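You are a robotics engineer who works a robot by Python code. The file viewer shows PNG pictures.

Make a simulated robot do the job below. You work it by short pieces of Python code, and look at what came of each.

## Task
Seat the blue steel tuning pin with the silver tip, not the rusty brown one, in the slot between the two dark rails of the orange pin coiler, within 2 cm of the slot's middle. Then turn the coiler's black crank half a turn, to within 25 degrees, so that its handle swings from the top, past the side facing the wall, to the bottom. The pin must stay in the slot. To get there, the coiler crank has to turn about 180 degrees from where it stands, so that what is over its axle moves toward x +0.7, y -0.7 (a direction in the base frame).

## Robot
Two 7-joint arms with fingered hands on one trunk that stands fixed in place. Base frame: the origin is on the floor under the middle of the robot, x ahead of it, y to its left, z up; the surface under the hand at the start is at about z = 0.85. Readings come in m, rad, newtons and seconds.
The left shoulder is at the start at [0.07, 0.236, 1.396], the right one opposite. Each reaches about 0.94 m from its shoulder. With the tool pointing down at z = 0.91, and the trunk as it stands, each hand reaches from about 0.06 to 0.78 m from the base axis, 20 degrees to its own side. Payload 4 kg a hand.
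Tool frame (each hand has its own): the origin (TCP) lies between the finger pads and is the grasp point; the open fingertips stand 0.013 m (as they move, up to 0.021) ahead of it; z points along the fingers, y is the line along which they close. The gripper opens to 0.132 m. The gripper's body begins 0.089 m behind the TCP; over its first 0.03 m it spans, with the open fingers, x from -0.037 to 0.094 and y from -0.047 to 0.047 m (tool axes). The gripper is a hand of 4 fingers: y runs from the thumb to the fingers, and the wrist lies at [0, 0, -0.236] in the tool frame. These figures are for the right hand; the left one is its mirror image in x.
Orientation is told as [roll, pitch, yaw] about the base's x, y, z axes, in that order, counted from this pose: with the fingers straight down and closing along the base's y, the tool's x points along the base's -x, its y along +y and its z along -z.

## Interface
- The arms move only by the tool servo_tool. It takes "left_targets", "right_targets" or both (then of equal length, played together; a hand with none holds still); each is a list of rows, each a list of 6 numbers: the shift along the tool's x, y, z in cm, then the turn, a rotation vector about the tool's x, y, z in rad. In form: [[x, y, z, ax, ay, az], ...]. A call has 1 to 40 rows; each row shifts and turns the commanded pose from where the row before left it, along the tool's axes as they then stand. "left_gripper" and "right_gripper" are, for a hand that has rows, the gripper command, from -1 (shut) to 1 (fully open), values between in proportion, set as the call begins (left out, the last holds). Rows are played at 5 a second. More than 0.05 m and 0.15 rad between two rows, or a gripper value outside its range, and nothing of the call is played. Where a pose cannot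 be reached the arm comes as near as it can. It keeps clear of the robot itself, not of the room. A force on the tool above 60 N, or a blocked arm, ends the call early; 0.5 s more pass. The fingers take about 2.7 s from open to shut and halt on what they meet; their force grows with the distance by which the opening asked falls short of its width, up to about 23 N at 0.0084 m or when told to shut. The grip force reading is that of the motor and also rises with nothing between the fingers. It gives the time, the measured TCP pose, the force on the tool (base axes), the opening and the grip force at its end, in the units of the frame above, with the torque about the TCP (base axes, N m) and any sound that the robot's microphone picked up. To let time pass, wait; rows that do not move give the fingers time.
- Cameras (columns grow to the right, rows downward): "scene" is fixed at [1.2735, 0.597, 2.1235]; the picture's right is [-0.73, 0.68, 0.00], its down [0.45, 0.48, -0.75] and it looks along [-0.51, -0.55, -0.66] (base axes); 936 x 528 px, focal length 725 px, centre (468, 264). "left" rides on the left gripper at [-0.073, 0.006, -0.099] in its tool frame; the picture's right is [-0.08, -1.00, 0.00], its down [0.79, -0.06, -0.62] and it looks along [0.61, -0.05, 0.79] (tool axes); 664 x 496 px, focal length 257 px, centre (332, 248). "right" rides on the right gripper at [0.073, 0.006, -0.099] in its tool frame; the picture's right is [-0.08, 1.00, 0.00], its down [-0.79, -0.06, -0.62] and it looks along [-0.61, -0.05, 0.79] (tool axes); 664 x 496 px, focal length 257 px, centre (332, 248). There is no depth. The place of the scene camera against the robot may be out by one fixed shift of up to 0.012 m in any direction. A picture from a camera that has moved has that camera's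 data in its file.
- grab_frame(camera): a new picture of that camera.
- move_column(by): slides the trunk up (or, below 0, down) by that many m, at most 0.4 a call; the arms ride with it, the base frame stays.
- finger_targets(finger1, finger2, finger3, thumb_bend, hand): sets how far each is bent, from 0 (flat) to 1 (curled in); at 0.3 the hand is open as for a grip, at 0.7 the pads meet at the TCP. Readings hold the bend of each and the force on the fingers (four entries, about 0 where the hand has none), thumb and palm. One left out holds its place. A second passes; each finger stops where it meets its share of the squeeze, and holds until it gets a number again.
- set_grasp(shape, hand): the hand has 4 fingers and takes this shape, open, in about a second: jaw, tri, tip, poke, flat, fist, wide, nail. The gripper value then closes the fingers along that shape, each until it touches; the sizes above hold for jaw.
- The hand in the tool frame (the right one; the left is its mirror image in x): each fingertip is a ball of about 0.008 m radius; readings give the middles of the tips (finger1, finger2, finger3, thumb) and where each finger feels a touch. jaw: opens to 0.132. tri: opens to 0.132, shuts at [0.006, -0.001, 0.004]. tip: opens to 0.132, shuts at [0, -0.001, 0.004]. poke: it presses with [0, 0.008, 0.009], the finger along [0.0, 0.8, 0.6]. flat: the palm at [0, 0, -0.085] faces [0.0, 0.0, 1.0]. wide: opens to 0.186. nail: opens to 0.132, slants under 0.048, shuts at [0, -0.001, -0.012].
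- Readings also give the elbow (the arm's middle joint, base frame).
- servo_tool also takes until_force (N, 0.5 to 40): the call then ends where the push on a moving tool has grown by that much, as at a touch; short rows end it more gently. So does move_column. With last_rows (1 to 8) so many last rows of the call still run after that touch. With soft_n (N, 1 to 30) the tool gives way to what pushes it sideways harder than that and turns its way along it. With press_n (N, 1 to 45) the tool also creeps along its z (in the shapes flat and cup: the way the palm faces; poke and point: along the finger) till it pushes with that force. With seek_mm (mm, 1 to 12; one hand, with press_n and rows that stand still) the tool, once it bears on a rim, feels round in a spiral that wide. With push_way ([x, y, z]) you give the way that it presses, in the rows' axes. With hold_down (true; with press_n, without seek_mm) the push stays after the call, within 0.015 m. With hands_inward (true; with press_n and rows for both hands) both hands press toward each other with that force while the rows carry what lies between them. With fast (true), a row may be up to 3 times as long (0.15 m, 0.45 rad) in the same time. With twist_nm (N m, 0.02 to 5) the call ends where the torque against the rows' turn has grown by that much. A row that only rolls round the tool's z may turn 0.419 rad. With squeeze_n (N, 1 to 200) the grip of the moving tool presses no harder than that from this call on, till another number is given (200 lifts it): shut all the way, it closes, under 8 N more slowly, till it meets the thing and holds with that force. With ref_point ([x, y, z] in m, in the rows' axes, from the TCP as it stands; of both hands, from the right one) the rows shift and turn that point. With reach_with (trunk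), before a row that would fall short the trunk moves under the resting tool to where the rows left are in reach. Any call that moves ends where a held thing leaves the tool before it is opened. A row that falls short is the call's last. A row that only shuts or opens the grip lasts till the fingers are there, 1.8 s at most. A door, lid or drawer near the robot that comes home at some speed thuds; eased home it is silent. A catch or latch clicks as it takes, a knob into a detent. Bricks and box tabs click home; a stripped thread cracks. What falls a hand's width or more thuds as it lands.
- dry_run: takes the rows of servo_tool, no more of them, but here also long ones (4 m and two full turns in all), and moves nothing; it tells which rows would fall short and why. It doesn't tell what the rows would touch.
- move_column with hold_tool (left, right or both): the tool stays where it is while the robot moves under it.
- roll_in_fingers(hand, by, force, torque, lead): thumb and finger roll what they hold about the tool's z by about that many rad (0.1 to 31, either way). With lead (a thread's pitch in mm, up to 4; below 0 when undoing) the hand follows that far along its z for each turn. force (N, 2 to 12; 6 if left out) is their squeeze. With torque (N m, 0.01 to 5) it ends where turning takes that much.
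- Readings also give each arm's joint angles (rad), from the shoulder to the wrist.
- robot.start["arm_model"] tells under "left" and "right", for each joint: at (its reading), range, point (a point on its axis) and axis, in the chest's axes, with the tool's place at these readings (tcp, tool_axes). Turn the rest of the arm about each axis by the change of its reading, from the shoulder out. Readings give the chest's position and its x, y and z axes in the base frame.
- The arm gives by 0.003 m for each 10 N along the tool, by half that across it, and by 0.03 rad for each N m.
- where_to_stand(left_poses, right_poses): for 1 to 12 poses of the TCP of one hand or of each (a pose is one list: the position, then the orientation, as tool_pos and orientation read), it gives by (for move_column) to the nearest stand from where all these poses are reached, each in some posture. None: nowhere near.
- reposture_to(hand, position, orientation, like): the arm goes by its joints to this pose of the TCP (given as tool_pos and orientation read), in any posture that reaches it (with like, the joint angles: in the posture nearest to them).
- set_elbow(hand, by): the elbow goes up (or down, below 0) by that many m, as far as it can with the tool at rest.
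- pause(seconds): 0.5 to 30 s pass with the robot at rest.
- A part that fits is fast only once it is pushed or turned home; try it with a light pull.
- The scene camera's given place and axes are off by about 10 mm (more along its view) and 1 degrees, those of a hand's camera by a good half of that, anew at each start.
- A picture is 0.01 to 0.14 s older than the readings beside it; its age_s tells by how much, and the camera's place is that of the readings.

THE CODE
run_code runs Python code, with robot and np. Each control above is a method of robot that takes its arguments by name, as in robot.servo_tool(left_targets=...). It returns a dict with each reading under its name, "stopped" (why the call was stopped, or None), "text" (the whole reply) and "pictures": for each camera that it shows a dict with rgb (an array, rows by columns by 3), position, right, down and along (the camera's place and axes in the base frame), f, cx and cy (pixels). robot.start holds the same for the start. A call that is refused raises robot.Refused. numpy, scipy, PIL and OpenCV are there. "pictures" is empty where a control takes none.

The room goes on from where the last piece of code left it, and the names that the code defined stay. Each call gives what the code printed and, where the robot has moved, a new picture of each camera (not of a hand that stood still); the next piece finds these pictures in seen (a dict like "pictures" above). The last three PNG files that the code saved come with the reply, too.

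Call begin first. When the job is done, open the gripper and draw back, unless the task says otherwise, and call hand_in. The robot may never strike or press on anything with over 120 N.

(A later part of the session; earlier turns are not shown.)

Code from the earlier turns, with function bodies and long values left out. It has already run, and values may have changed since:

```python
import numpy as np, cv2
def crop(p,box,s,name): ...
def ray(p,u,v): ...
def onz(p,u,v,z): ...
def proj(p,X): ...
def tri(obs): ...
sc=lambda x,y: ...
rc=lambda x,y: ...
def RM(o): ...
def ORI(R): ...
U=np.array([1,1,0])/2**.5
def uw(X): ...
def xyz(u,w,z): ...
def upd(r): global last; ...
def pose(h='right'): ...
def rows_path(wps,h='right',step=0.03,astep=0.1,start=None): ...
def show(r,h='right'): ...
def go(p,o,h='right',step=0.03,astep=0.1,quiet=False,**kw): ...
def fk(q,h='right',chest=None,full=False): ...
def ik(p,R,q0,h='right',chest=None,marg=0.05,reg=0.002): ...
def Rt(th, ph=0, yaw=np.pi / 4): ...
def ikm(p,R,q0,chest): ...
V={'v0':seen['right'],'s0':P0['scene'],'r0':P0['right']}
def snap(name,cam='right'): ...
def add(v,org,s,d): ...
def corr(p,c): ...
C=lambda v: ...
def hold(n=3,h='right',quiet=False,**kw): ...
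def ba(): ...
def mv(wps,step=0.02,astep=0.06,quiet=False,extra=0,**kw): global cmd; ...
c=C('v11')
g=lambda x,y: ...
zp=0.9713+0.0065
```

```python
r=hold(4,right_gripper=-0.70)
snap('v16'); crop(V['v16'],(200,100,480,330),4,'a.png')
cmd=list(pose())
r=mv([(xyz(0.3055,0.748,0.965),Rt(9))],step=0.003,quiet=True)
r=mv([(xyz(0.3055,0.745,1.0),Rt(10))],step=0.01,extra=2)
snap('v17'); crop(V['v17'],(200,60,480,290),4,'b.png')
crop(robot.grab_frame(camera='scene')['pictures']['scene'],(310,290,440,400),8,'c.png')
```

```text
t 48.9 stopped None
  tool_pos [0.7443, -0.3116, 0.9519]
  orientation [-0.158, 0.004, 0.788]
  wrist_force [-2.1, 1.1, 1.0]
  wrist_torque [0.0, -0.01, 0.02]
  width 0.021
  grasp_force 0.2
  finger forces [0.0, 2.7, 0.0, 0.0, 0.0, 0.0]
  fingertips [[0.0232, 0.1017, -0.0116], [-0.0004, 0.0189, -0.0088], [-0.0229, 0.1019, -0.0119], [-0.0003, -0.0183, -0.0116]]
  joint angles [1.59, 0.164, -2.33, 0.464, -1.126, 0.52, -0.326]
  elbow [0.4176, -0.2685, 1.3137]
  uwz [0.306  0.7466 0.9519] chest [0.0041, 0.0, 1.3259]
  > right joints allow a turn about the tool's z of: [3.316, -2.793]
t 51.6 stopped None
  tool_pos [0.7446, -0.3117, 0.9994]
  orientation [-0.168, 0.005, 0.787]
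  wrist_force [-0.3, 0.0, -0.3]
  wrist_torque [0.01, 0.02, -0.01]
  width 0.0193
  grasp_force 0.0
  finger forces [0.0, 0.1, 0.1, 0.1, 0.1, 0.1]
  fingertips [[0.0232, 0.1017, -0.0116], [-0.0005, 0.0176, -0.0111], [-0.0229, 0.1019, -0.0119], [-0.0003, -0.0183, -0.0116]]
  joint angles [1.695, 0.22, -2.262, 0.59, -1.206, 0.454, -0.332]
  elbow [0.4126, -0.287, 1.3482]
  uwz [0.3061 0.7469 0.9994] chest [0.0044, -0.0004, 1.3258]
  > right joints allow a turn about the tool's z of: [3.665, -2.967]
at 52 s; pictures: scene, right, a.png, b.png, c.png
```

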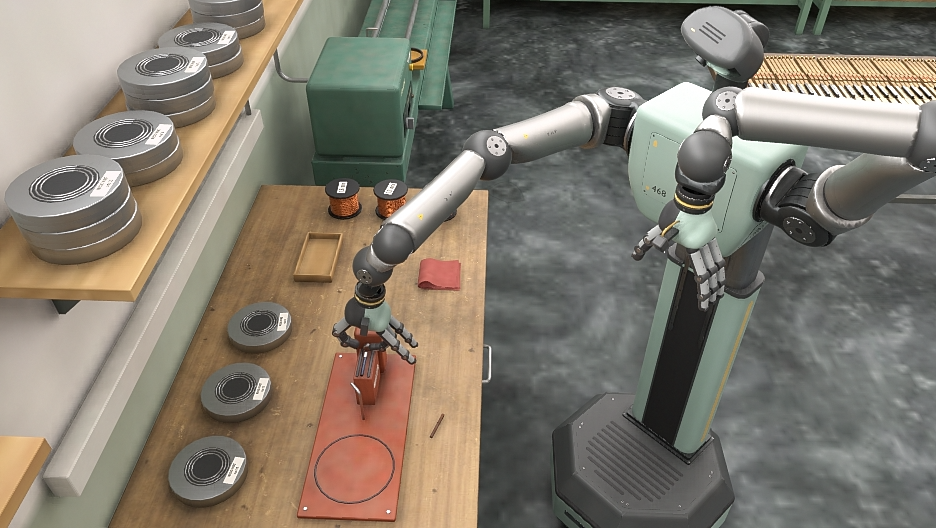

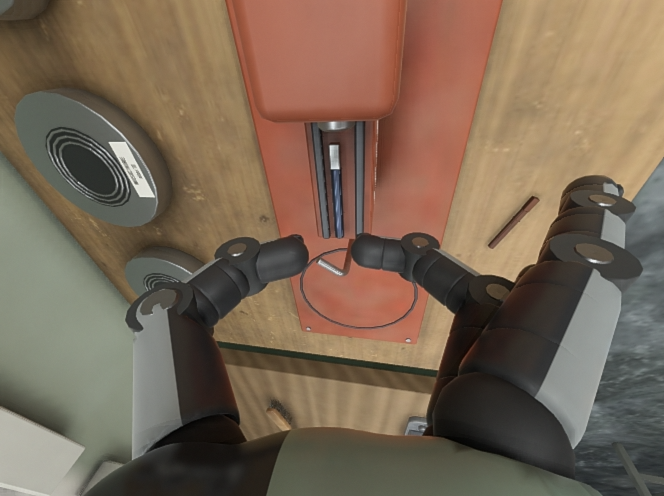

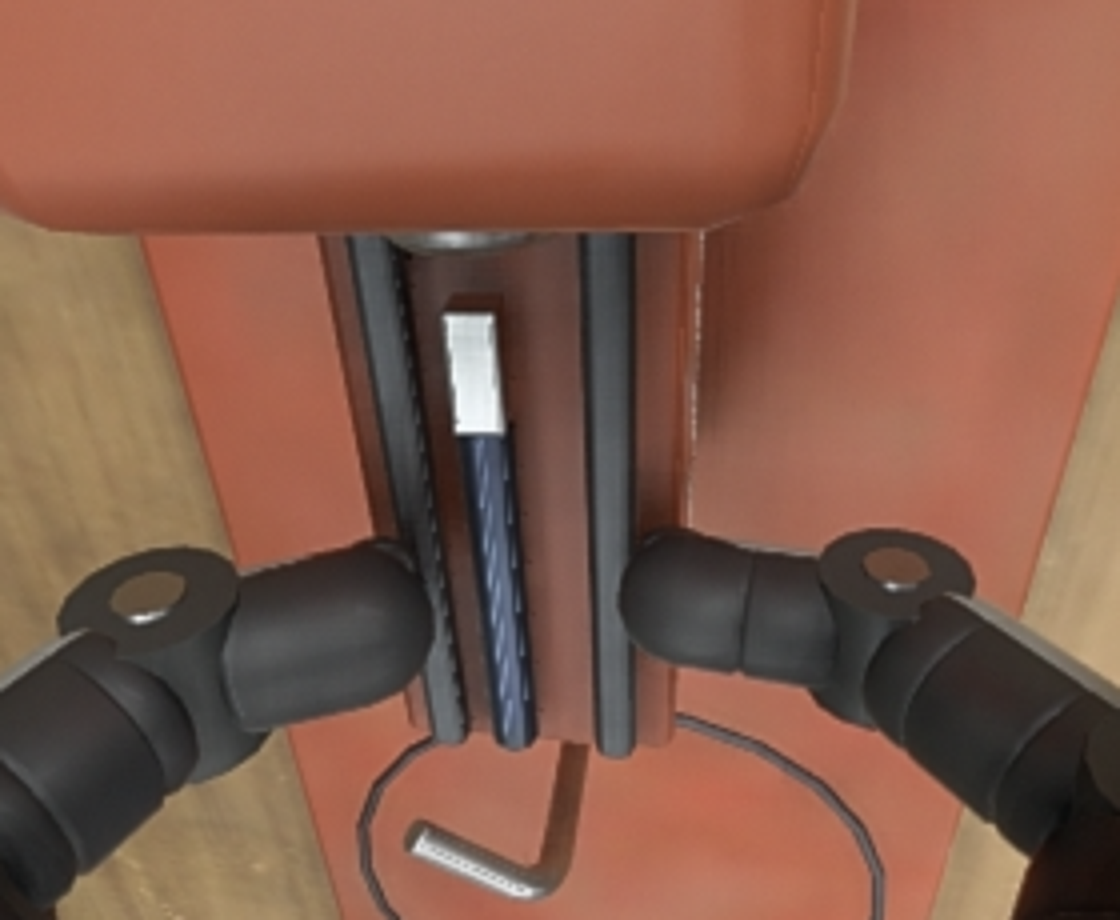

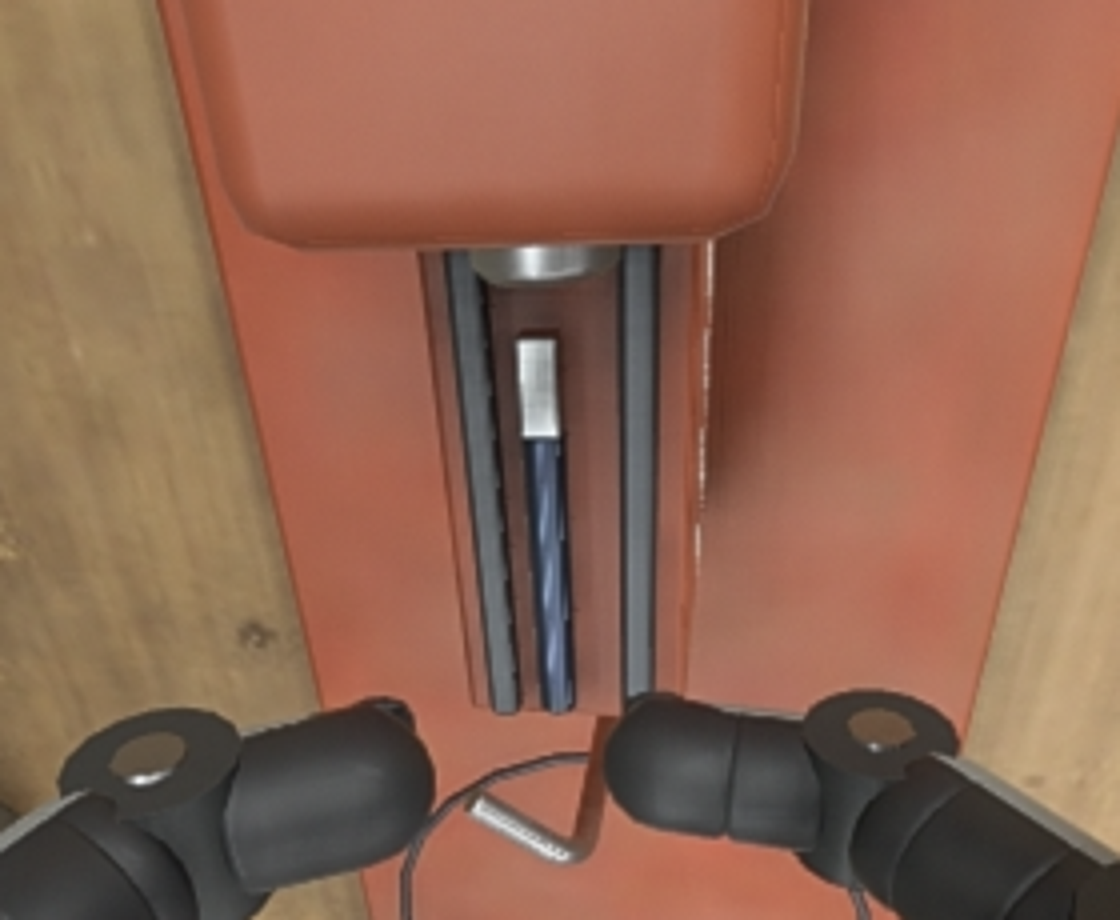

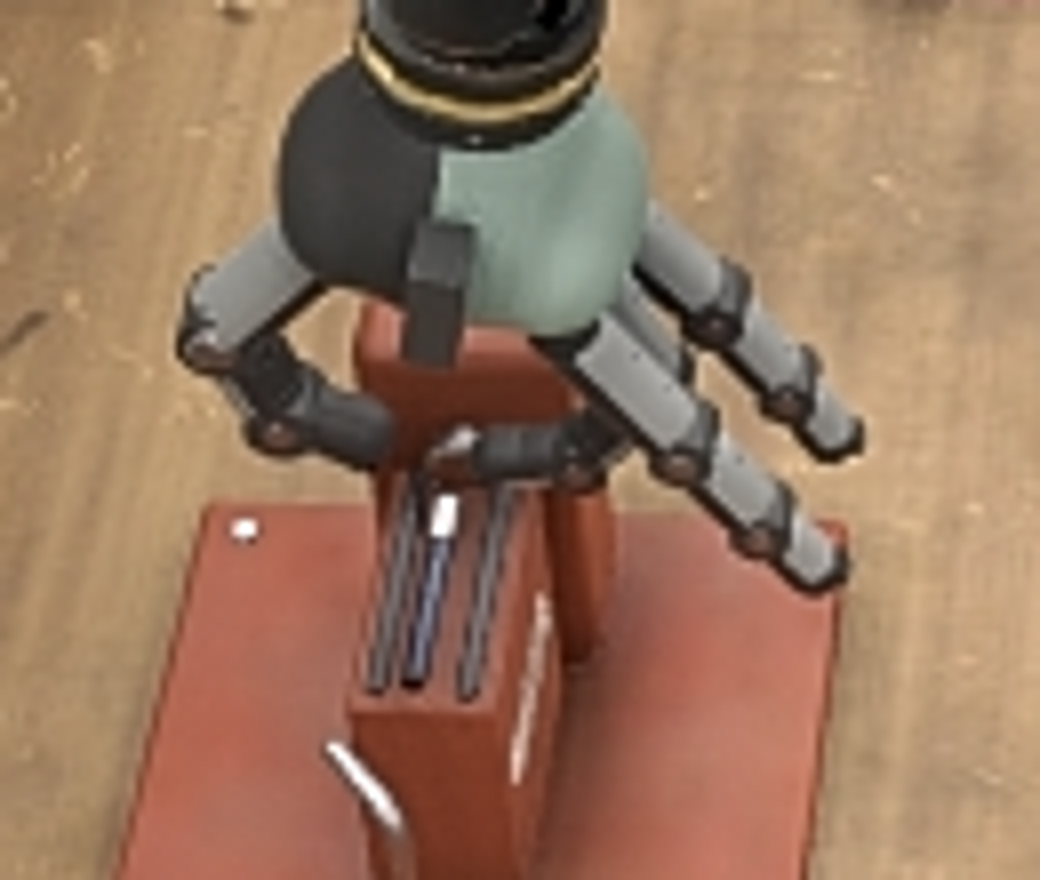

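```python
r=mv([(xyz(0.3055,0.72,1.08),Rt(12))],quiet=True,extra=1); snap('v18')
r=mv([(xyz(0.25,0.68,1.12),Rt(5)),(xyz(0.12,0.68,1.11),Rt(0))],quiet=True,extra=1)
r=upd(robot.set_grasp(shape='jaw',hand='right')); snap('w1')
r=mv([(xyz(0.03,0.745,1.08),Rt(0))],quiet=True,extra=1); snap('w2')
r=mv([(xyz(0.02,0.70,1.08),Rt(0)),(xyz(0.02,0.70,0.95),Rt(0))],extra=1); snap('w3')
for n,f in (('w1','a'),('w2','b'),('w3','c')):
    crop(V[n],(130,90,460,420),3,f+'.png')
```

```text
t 63.5 stopped None
  tool_pos [0.5097, -0.482, 0.949]
  orientation [0.005, -0.004, 0.785]
  wrist_force [0.4, 0.2, 0.1]
  wrist_torque [-0.01, 0.0, -0.01]
  width 0.1318
  grasp_force 0.1
  finger forces [0.1, 0.0, 0.0, 0.0, 0.1, 0.0]
  fingertips [[0.0232, 0.0743, 0.0059], [0.0002, 0.0739, 0.0061], [-0.0233, 0.0739, 0.0045], [0.0002, -0.0755, 0.0028]]
  joint angles [1.908, 1.103, -2.262, 1.548, -1.182, 0.162, -0.361]
  elbow [0.244, -0.5348, 1.3647]
  uwz [0.0196 0.7012 0.949 ] chest [0.0049, -0.001, 1.324]
  > right joints allow a turn about the tool's z of: [3.491, -2.618]
at 63 s; pictures: scene, right, a.png, b.png, c.png
```

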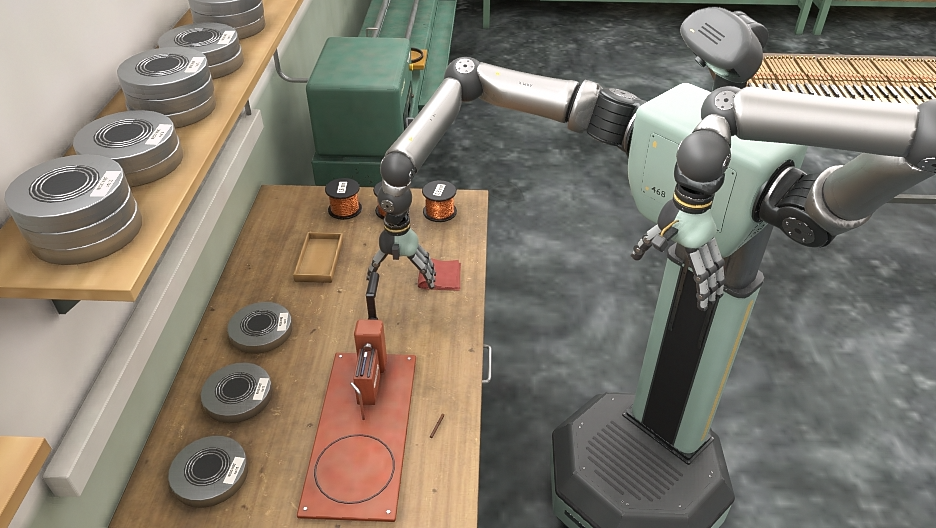

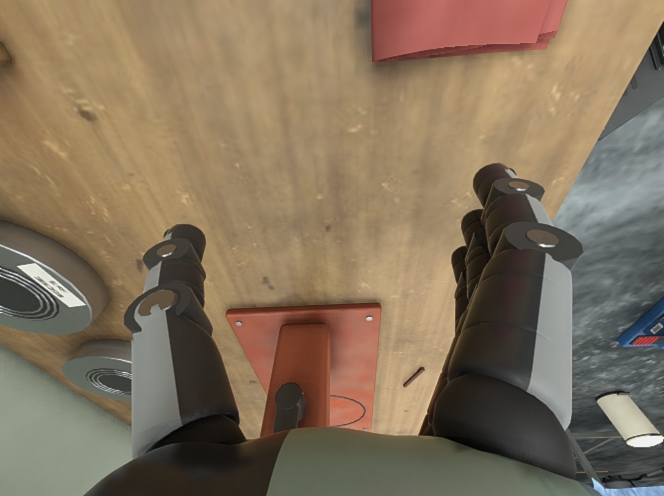

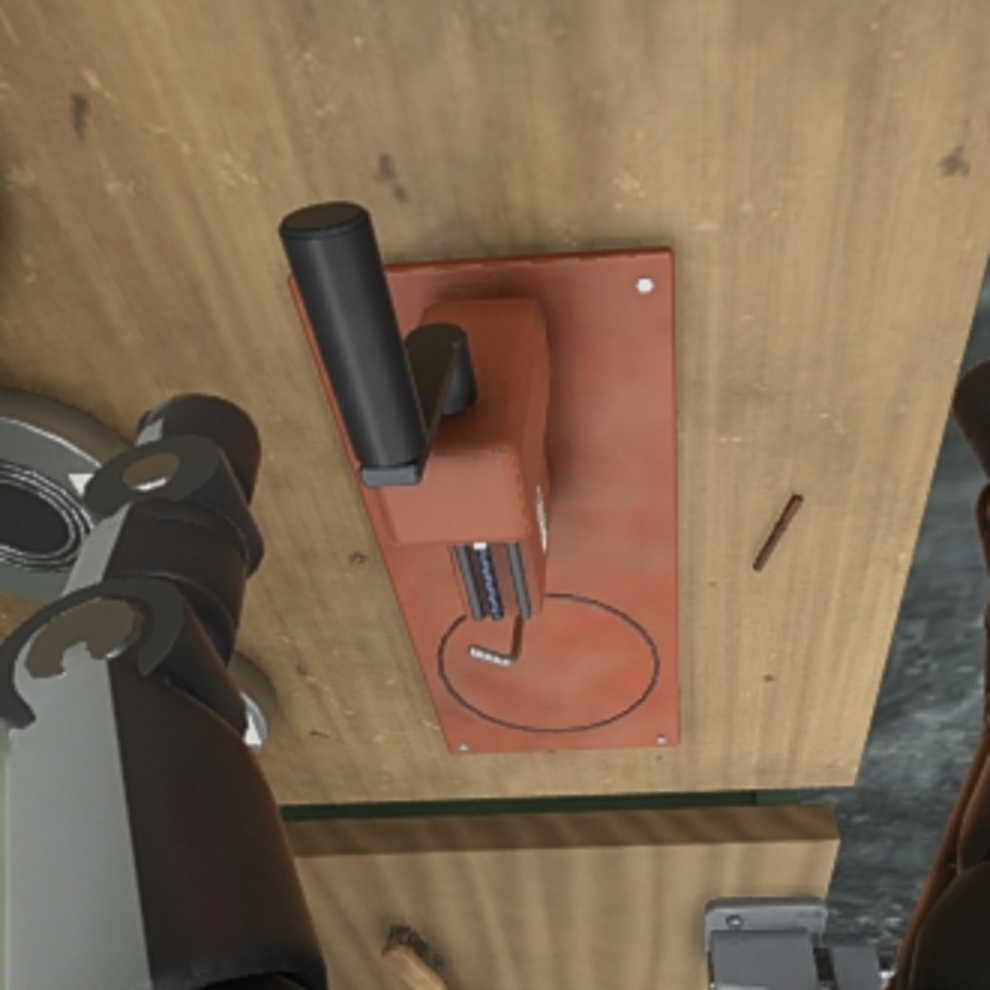

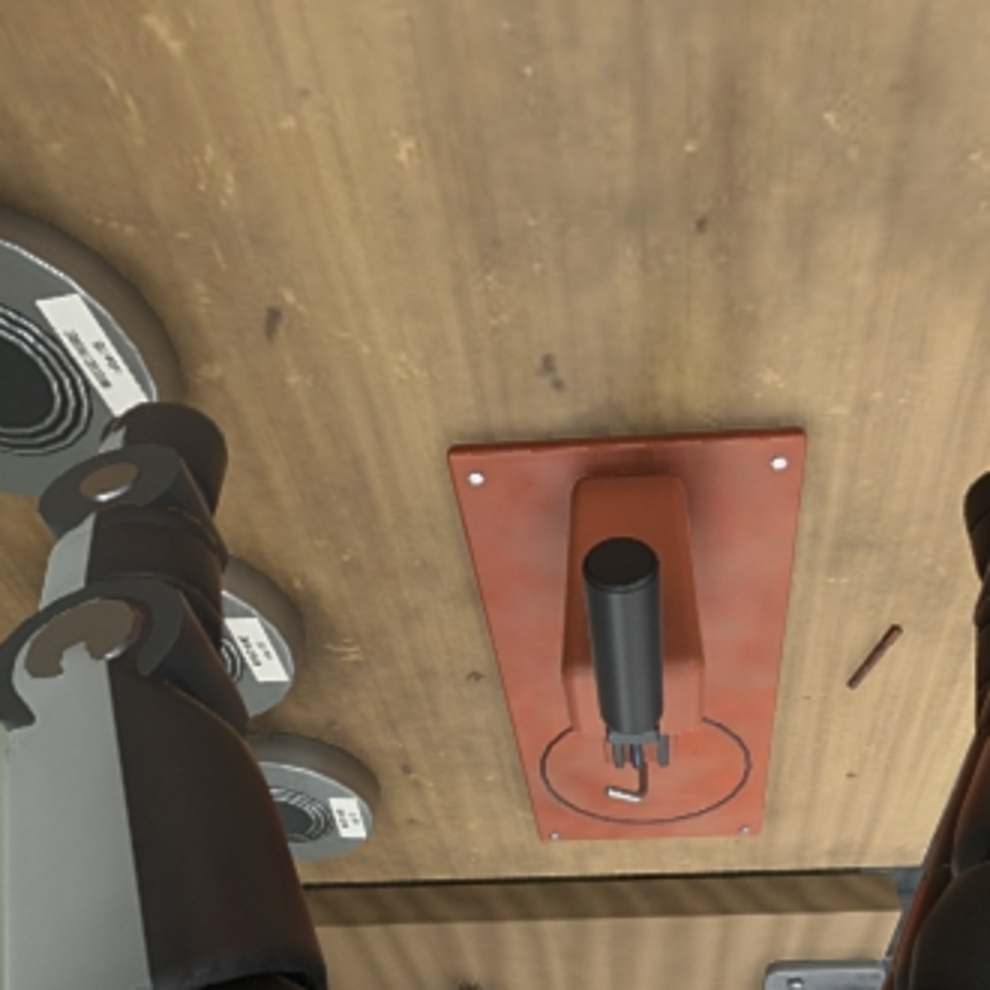

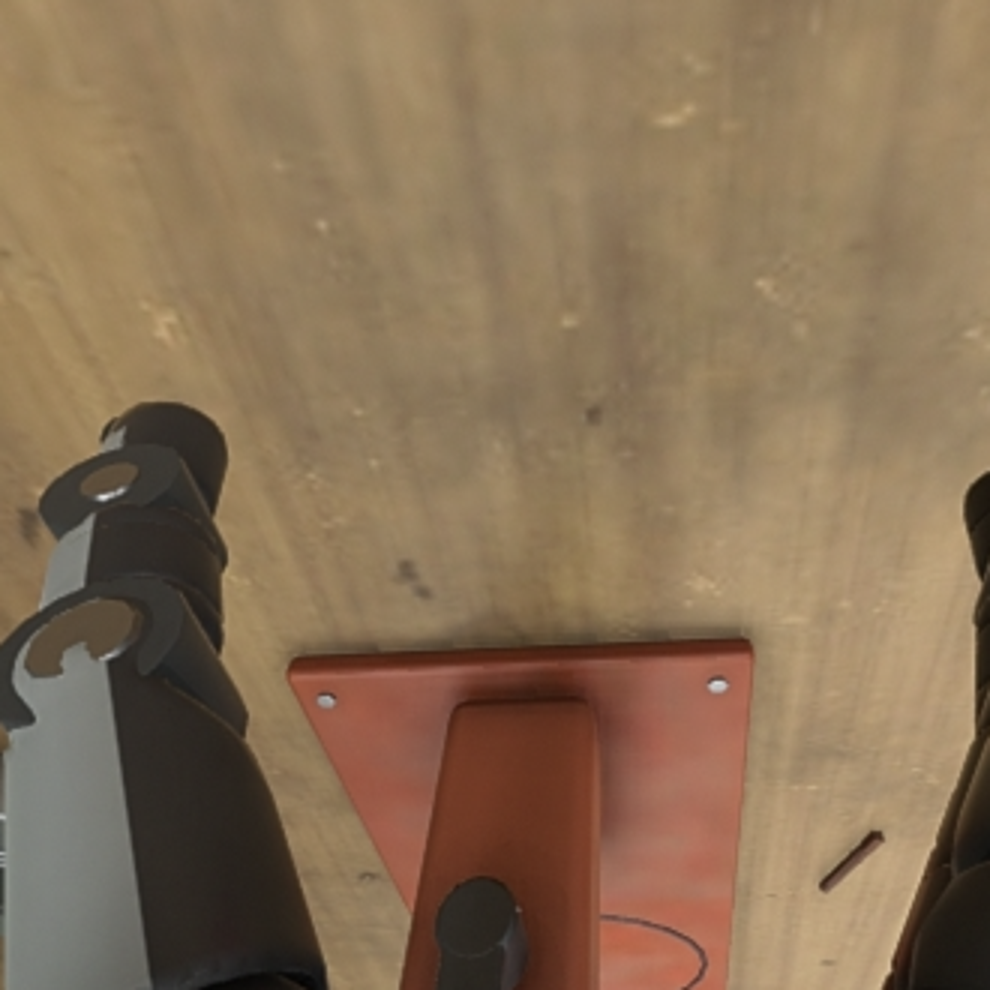

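```python
add('w1',(130,90),3,dict(hend=(324,217),screw=(645,286),ctop=(391,477),fsW=(463,748),fsR=(661,740),hook=(472,652),ra=(798,497),rb=(757,568),knot=(358,558),k2=(386,165),rW=(477,617),rR=(526,616)))
add('w2',(130,90),3,dict(hend=(620,562),screw=(779,463),sW=(476,478),ctop=(634,738),fsW=(555,836),fsR=(745,830),hook=(610,793),ra=(898,628),rb=(851,685),knot=(475,677),k2=(547,364),rW=(619,764),rR=(664,763)))
add('w3',(130,90),3,dict(screw=(718,684),sW=(326,700),ra=(879,835),rb=(824,888),knot=(368,878),k2=(406,572)))
add('v0',(0,0),1,dict(hend=(177.5,128.5)))
CC,PT=ba()
hub=tri([(C('w3'),130+476/3,90+918/3),(C('w1'),130+435/3,90+345/3)]);print('hub',uw(hub[0]),hub[1])
def onu(p,x,y,u):
    o,d=ray(p,x,y); return o+d*(u-o@U)/(d@U)
for u in (0.174,0.177,0.18): print(u,uw(onu(C('w3'),130+476/3,90+918/3,u)))
# handle diameter
c=C('w2');X=PT['hend'];d=(X-c['position'])@c['along'];print('dia',74/3*d/c['f'])
pin=[tri([(C('v16'),200+a[0]/4,100+a[1]/4),(C('v17'),200+b[0]/4,60+b[1]/4)]) for a,b in (((470,316),(537,341)),((481,432),(541,436)),((516,742),(559,707)))]
print([np.round(uw(x[0]),4) for x in pin])
crop(V['w3'],(250,360,330,440),10,'a.png')
crop(V['v18'],(230,40,430,240),5,'b.png')
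```

```text
c [-0.0001 -0.0029 -0.0096  0.0039  0.0011 -0.0047] rms 0.5396959234428285 tips [-2.20757822  1.25166452  1.32705534 -0.58515654]
bnd [0.2631 0.5826 0.8551] [0.2645 0.585  0.8531]
ctop [0.1778 0.7454 1.0389] [0.1785 0.7488 1.0339]
end [0.3127 0.5831 0.855 ] [0.3154 0.5859 0.8505]
fsR [0.5947 0.6678 0.8616] [0.5971 0.6724 0.857 ]
fsW [0.593  0.8279 0.8624] [0.5953 0.8328 0.8572]
hb [0.3768 0.7448 0.8656] [0.381  0.7505 0.8537]
hend [0.1052 0.7452 1.0302] [0.1068 0.7482 1.0251]
hook [0.3586 0.7655 0.9566] [0.3605 0.77   0.9511]
k2 [0.1428 0.7812 0.8519] [0.1441 0.7835 0.8475]
knot [0.3898 0.8622 0.8493] [0.391  0.8658 0.8435]
rR [0.3383 0.7349 0.9521] [0.3402 0.7389 0.947 ]
rW [0.3384 0.7593 0.9518] [0.3401 0.7636 0.9462]
ra [0.3537 0.5783 0.8519] [0.3564 0.5811 0.8482]
rb [0.4137 0.6004 0.8534] [0.4168 0.6036 0.8482]
sW [0.2035 0.8266 0.8626] [0.2042 0.8294 0.8582]
screw [0.2043 0.6669 0.8627] [0.2061 0.6689 0.8588]
tip [0.2492 0.5825 0.8521] [0.2511 0.5846 0.8494]
hub [0.17870759 0.74724775 0.95732121] [array([ 0.7, -0.1]), array([-0.5,  0. ])]
0.174 [0.174      0.74676708 0.95931543]
0.177 [0.177      0.74746112 0.95810248]
0.18 [0.18       0.74815517 0.95688954]
dia 0.0205969300453195
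[array([0.2722, 0.7481, 0.9589]), array([0.2859, 0.7486, 0.9577]), array([0.3342, 0.7484, 0.9576])]
at 63 s; pictures: a.png, b.png
```

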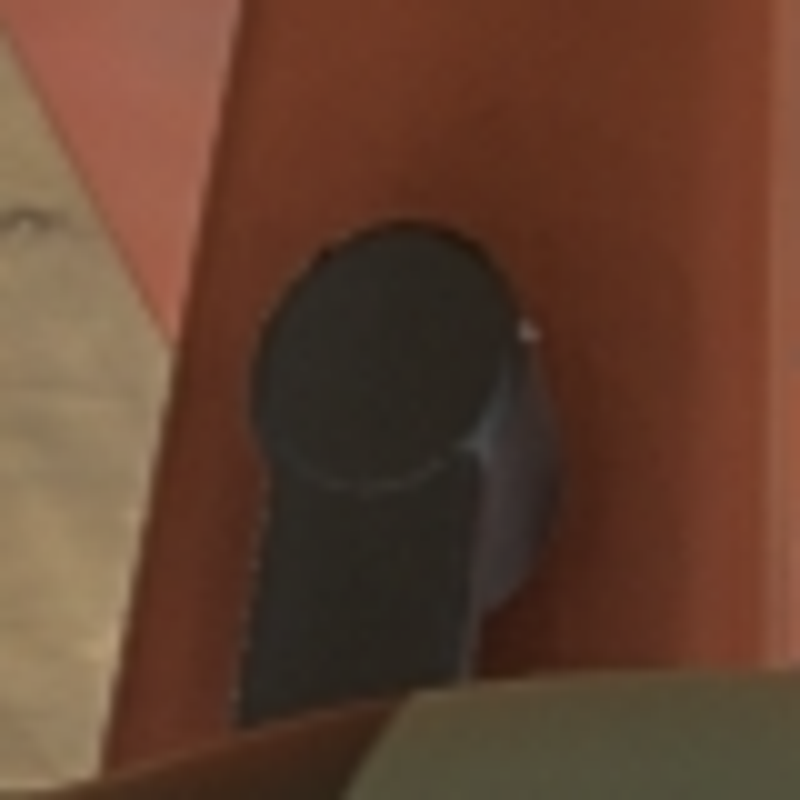

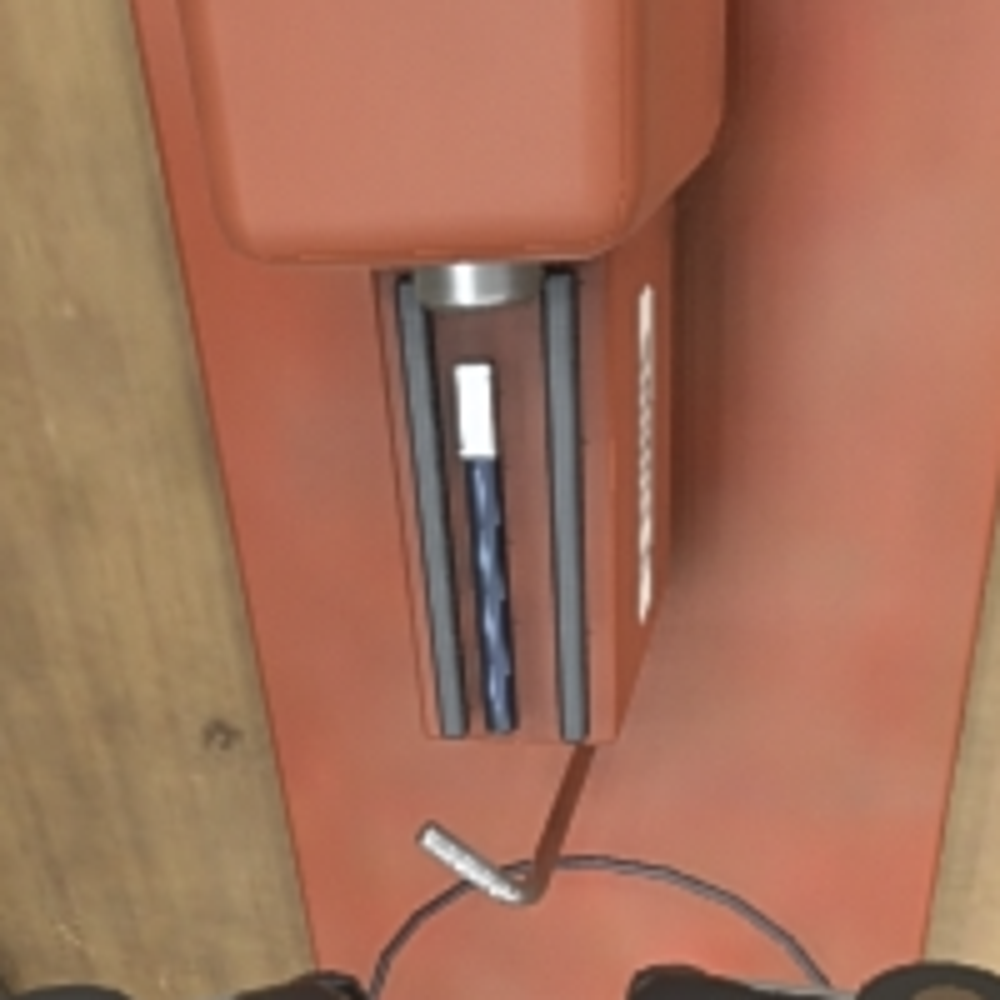

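```python
TH=8
r=mv([(xyz(0.03,0.71,1.08),Rt(TH)),(xyz(0.128,0.7445,1.075),Rt(TH))],right_gripper=-0.1,extra=2)
r=mv([(xyz(0.128,0.746,1.05),Rt(TH))],step=0.01,extra=2); snap('w4')
wc,zc,rad=0.7465,0.953,0.0735
arc=lambda a:xyz(0.128,wc+rad*np.sin(np.radians(a)),zc+rad*np.cos(np.radians(a)))
rows=rows_path([(arc(a),Rt(TH)) for a in range(0,181,6)],step=0.03,start=tuple(cmd))
print(robot.dry_run(right_targets=rows)['text'])
crop(V['w4'],(180,60,500,380),3,'a.png')
crop(robot.grab_frame(camera='scene')['pictures']['scene'],(310,220,440,350),7,'b.png')
```

```text
t 66.7 stopped None
  tool_pos [0.6164, -0.4379, 1.0756]
  orientation [-0.137, -0.003, 0.791]
  wrist_force [-0.2, 0.7, -0.3]
  wrist_torque [0.0, 0.0, -0.01]
  width 0.0597
  grasp_force 0.1
  finger forces [0.0, 0.0, 0.0, 0.0, 0.0, 0.0]
  fingertips [[0.0228, 0.037, 0.0056], [-0.0006, 0.0367, 0.0047], [-0.0238, 0.0372, 0.005], [0.0001, -0.0403, 0.0036]]
  joint angles [2.007, 0.833, -2.133, 1.342, -1.36, 0.201, -0.319]
  elbow [0.3072, -0.4752, 1.4182]
  uwz [0.1262 0.7455 1.0756] chest [0.0038, -0.0007, 1.3261]
  > right joints allow a turn about the tool's z of: [3.316, -2.793]
t 67.8 stopped None
  tool_pos [0.618, -0.4384, 1.0496]
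  orientation [-0.137, -0.003, 0.791]
  wrist_force [0.0, 0.4, -0.3]
  wrist_torque [-0.02, 0.02, -0.03]
  width 0.0597
  grasp_force 0.0
  finger forces [0.1, 0.0, 0.1, 0.1, 0.0, 0.0]
  fingertips [[0.0228, 0.037, 0.0056], [-0.0006, 0.0367, 0.0047], [-0.0238, 0.0372, 0.005], [0.0001, -0.0403, 0.0036]]
  joint angles [1.969, 0.831, -2.159, 1.342, -1.3, 0.19, -0.307]
  elbow [0.3098, -0.4743, 1.4078]
  uwz [0.127  0.747  1.0496] chest [0.0046, -0.0003, 1.3259]
  > right joints allow a turn about the tool's z of: [3.316, -2.793]
every row is in reach
right fingertips at the last pose, as now bent (base frame): [[0.577, -0.429, 0.869], [0.593, -0.413, 0.869], [0.61, -0.397, 0.869], [0.647, -0.467, 0.881]]
at 68 s; pictures: scene, right, a.png, b.png
```

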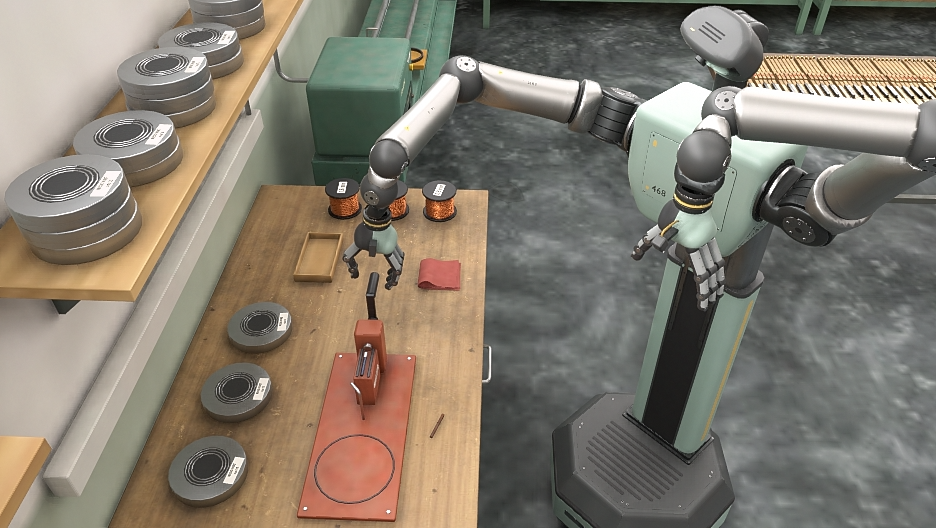

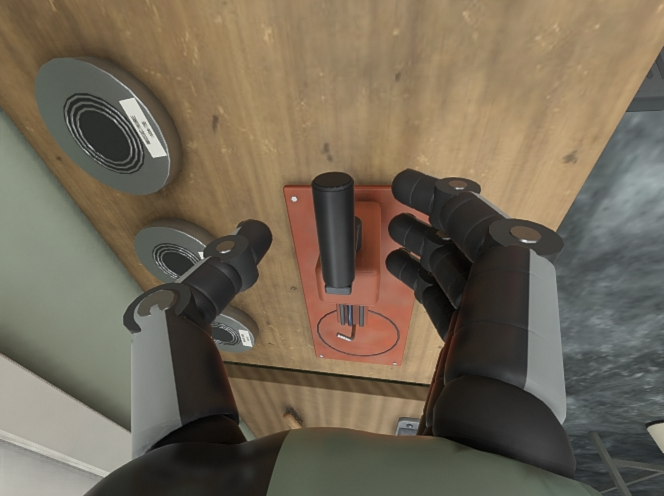

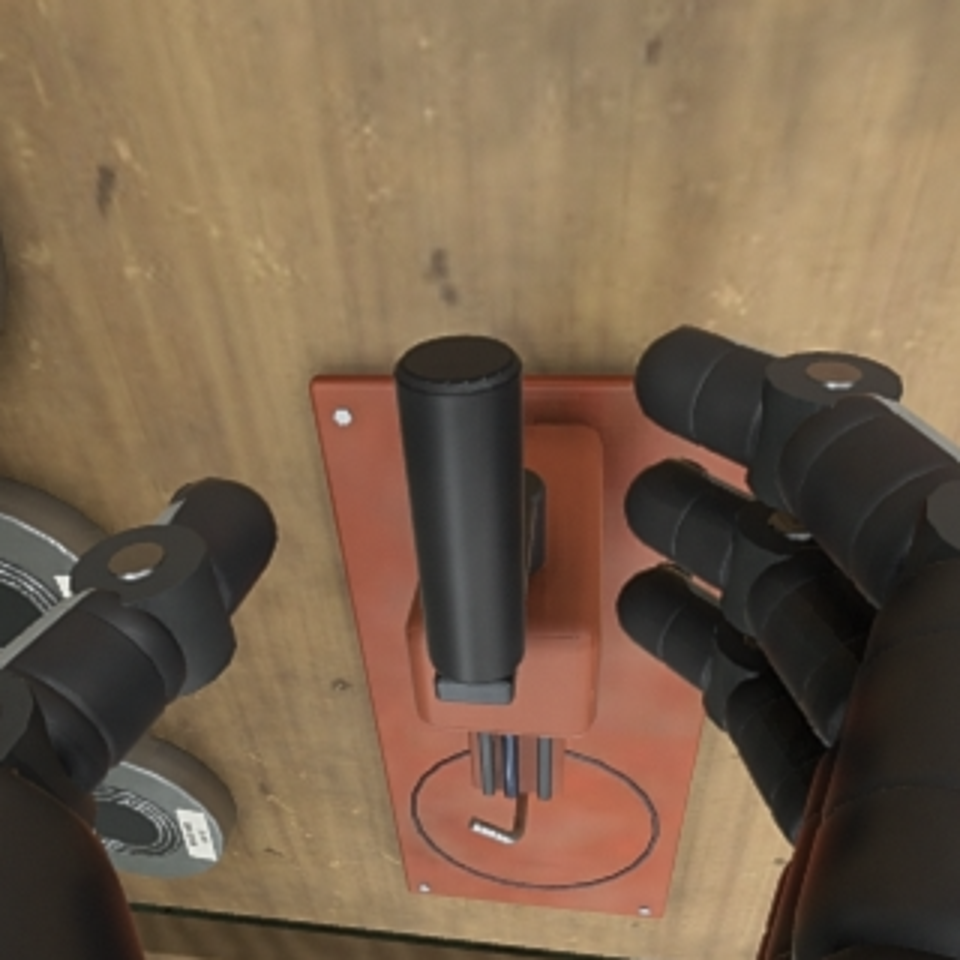

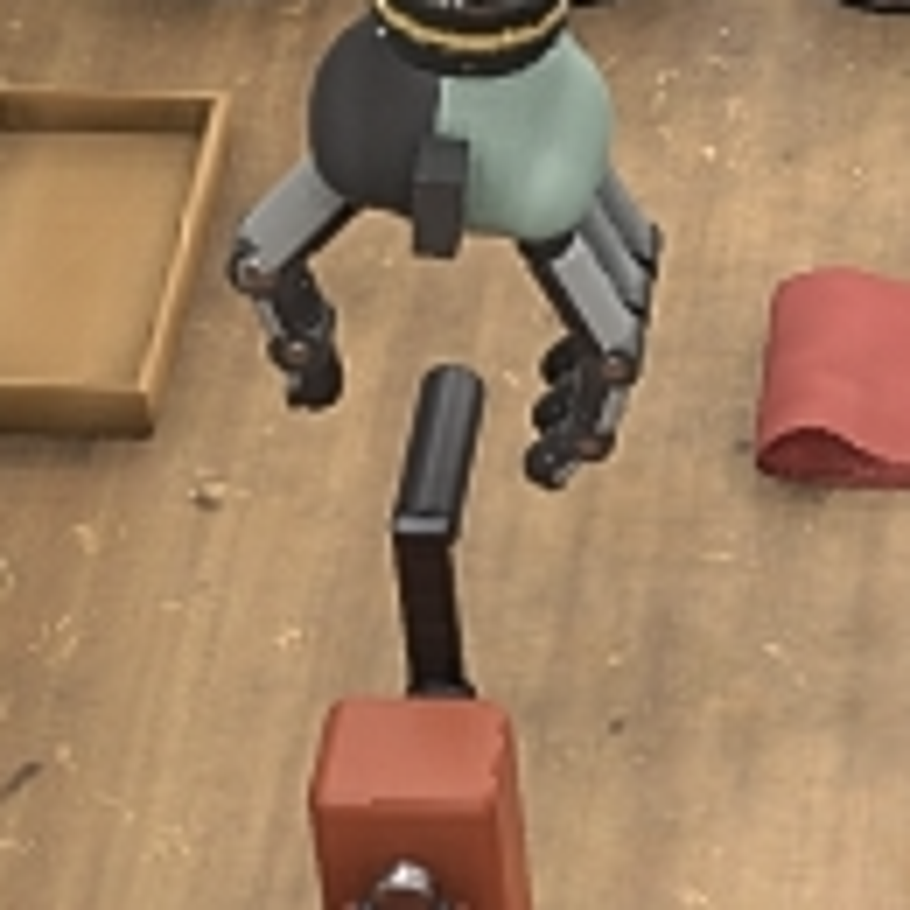

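```python
add('w4',(180,60),3,dict(hend=(459,361),sW=(342,416),ctop=(476,691),fsW=(425,888),fsR=(644,910),hook=(474,824),knot=(340,684),k2=(438,264),rW=(489,795),rR=(545,798)))
CC,PT=ba()
zh=PT['hend'][2]-0.001; print('zh',zh)
r=mv([(xyz(0.131,0.7445,zh+0.001),Rt(TH))],step=0.005,extra=2,until_force=4)
snap('w5'); crop(V['w5'],(180,100,500,420),3,'a.png')
```

```text
c [-0.     -0.0029 -0.0094  0.0037  0.0012 -0.0047] rms 0.5317012206393326 tips [-2.0150188   1.21635776  1.50864018 -0.62701877]
bnd [0.2631 0.5827 0.8552] [0.2645 0.585  0.8531]
ctop [0.1777 0.7456 1.0386] [0.1786 0.749  1.034 ]
end [0.3127 0.5833 0.8551] [0.3154 0.5859 0.8505]
fsR [0.5952 0.6682 0.8612] [0.598  0.6727 0.8566]
fsW [0.5935 0.8283 0.862 ] [0.5955 0.833  0.8571]
hb [0.3768 0.7449 0.8655] [0.381  0.7505 0.8537]
hend [0.1051 0.7454 1.0301] [0.1071 0.7486 1.0247]
hook [0.3588 0.766  0.9563] [0.3607 0.7702 0.9509]
k2 [0.1437 0.7818 0.851 ] [0.1451 0.784  0.8463]
knot [0.3899 0.8627 0.849 ] [0.3911 0.8661 0.8434]
rR [0.3382 0.7351 0.9522] [0.3401 0.7389 0.9473]
rW [0.3383 0.7593 0.952 ] [0.34   0.7634 0.9468]
ra [0.3537 0.5784 0.852 ] [0.3564 0.5811 0.8482]
rb [0.4137 0.6005 0.8535] [0.4168 0.6036 0.8482]
sW [0.2034 0.827  0.8627] [0.2051 0.83   0.8574]
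screw [0.2043 0.667  0.8628] [0.2061 0.6689 0.8588]
tip [0.2492 0.5826 0.8522] [0.2511 0.5846 0.8494]
zh 1.0290983575026897
t 69.4 stopped None
  tool_pos [0.6206, -0.4348, 1.0301]
  orientation [-0.138, -0.005, 0.788]
  wrist_force [0.7, 0.2, 0.8]
  wrist_torque [0.02, -0.01, -0.03]
  width 0.0597
  grasp_force 0.0
  finger forces [0.1, 0.1, 0.0, 0.0, 0.0, 0.0]
  fingertips [[0.0228, 0.037, 0.0056], [-0.0006, 0.0367, 0.0047], [-0.0238, 0.0372, 0.005], [0.0001, -0.0403, 0.0036]]
  joint angles [1.929, 0.827, -2.155, 1.342, -1.267, 0.171, -0.293]
  elbow [0.3131, -0.4731, 1.399]
  uwz [0.1314 0.7463 1.0301] chest [0.0047, -0.0003, 1.3259]
  > right joints allow a turn about the tool's z of: [3.316, -2.793]
at 69 s; pictures: scene, right, a.png
```

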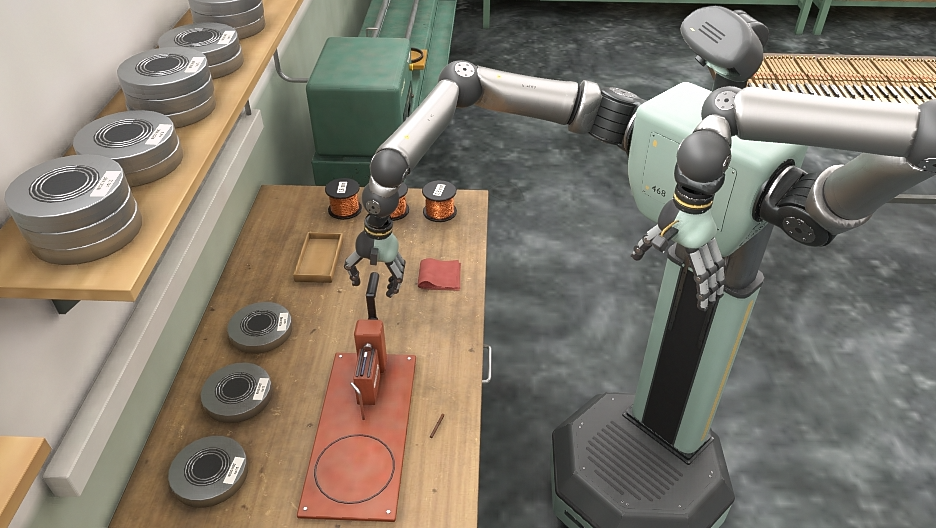

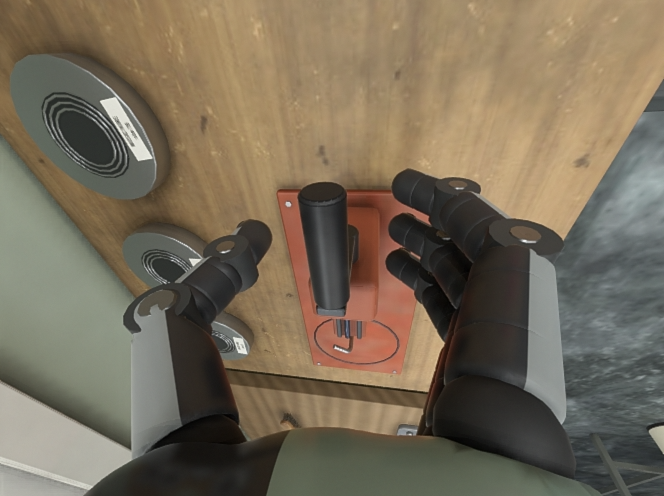

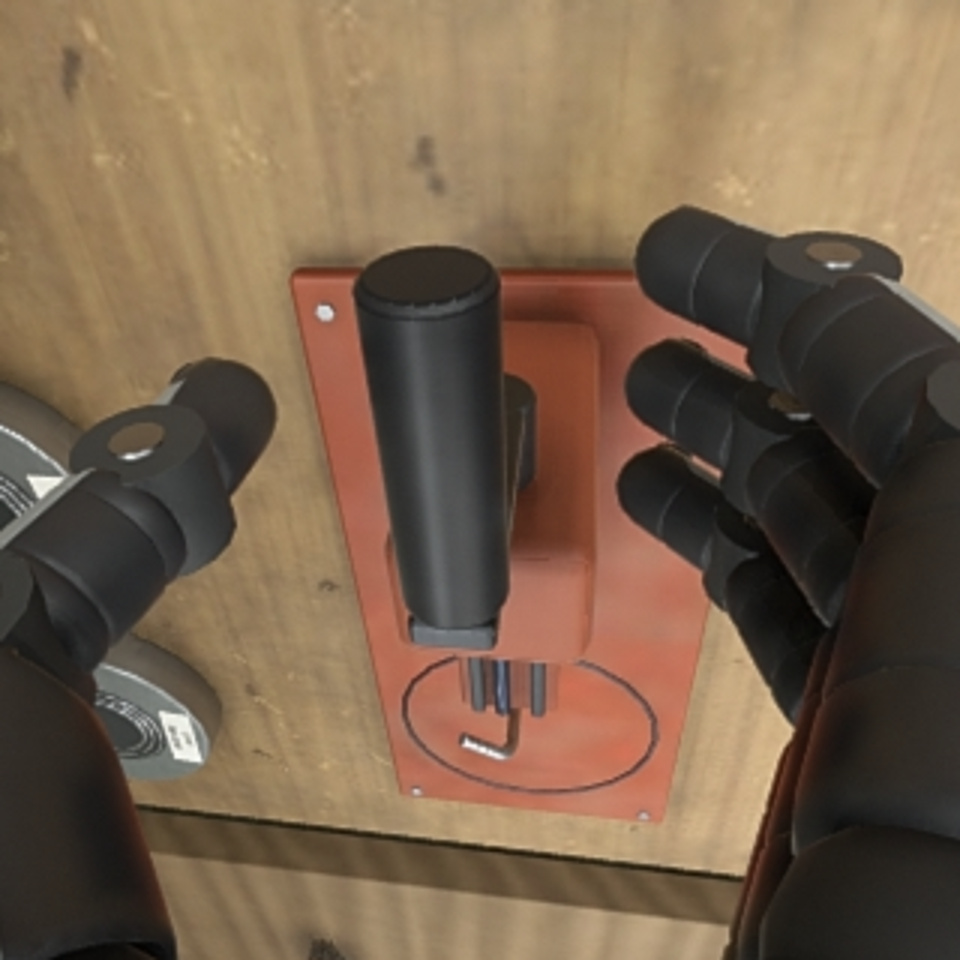

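```python
p,R=pose(); c=C('w5')
o,d=ray(c,180+427/3,100+283/3)
for dia in (0.02,0.0206,0.022):
    depth=dia*c['f']/48.3; X=o+d*depth/(d@c['along']); print(dia,np.round(uw(X),4),np.round(R.T@(X-p),4))
X,e=tri([(c,180+427/3,100+283/3),(C('w1'),130+324/3,90+217/3),(C('w2'),130+620/3,90+562/3)]);print(np.round(uw(X),4),e,np.round(R.T@(X-p),4))
r=mv([(xyz(0.131,0.7445,1.028),Rt(TH))],step=0.005,extra=1,quiet=True)
r=hold(14,right_gripper=-1,squeeze_n=8)
snap('w6'); crop(V['w6'],(180,100,500,420),3,'a.png')
crop(robot.grab_frame(camera='scene')['pictures']['scene'],(310,220,440,350),7,'b.png')
```

```text
0.02 [0.1041 0.7451 1.0365] [ 0.0272  0.0003 -0.0067]
0.0206 [0.1056 0.7458 1.0337] [ 0.0258  0.0001 -0.0038]
0.022 [0.1089 0.7472 1.027 ] [ 0.0225 -0.0005  0.0031]
[0.1053 0.7455 1.0308] [array([ 1.6, -3.6]), array([-0.7,  1.9]), array([-0.1,  0.3])] [ 0.0261  0.0007 -0.001 ]
t 75.2 stopped None
  tool_pos [0.6202, -0.4358, 1.0263]
  orientation [-0.136, -0.004, 0.79]
  wrist_force [1.5, 1.2, 0.0]
  wrist_torque [0.01, -0.01, 0.02]
  width 0.0134
  grasp_force 7.6
  finger forces [2.6, 2.7, 3.1, 0.0, 7.4, 0.0]
  fingertips [[0.0227, 0.0123, 0.0055], [0.0002, 0.0127, 0.0055], [-0.0227, 0.0115, 0.0056], [0.0001, -0.0202, 0.0043]]
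  joint angles [1.923, 0.829, -2.155, 1.347, -1.264, 0.168, -0.291]
  elbow [0.3107, -0.4747, 1.3926]
  uwz [0.1304 0.7467 1.0263] chest [0.005, -0.0005, 1.3258]
  > right joints allow a turn about the tool's z of: [3.316, -2.793]
at 75 s; pictures: scene, right, a.png, b.png
```

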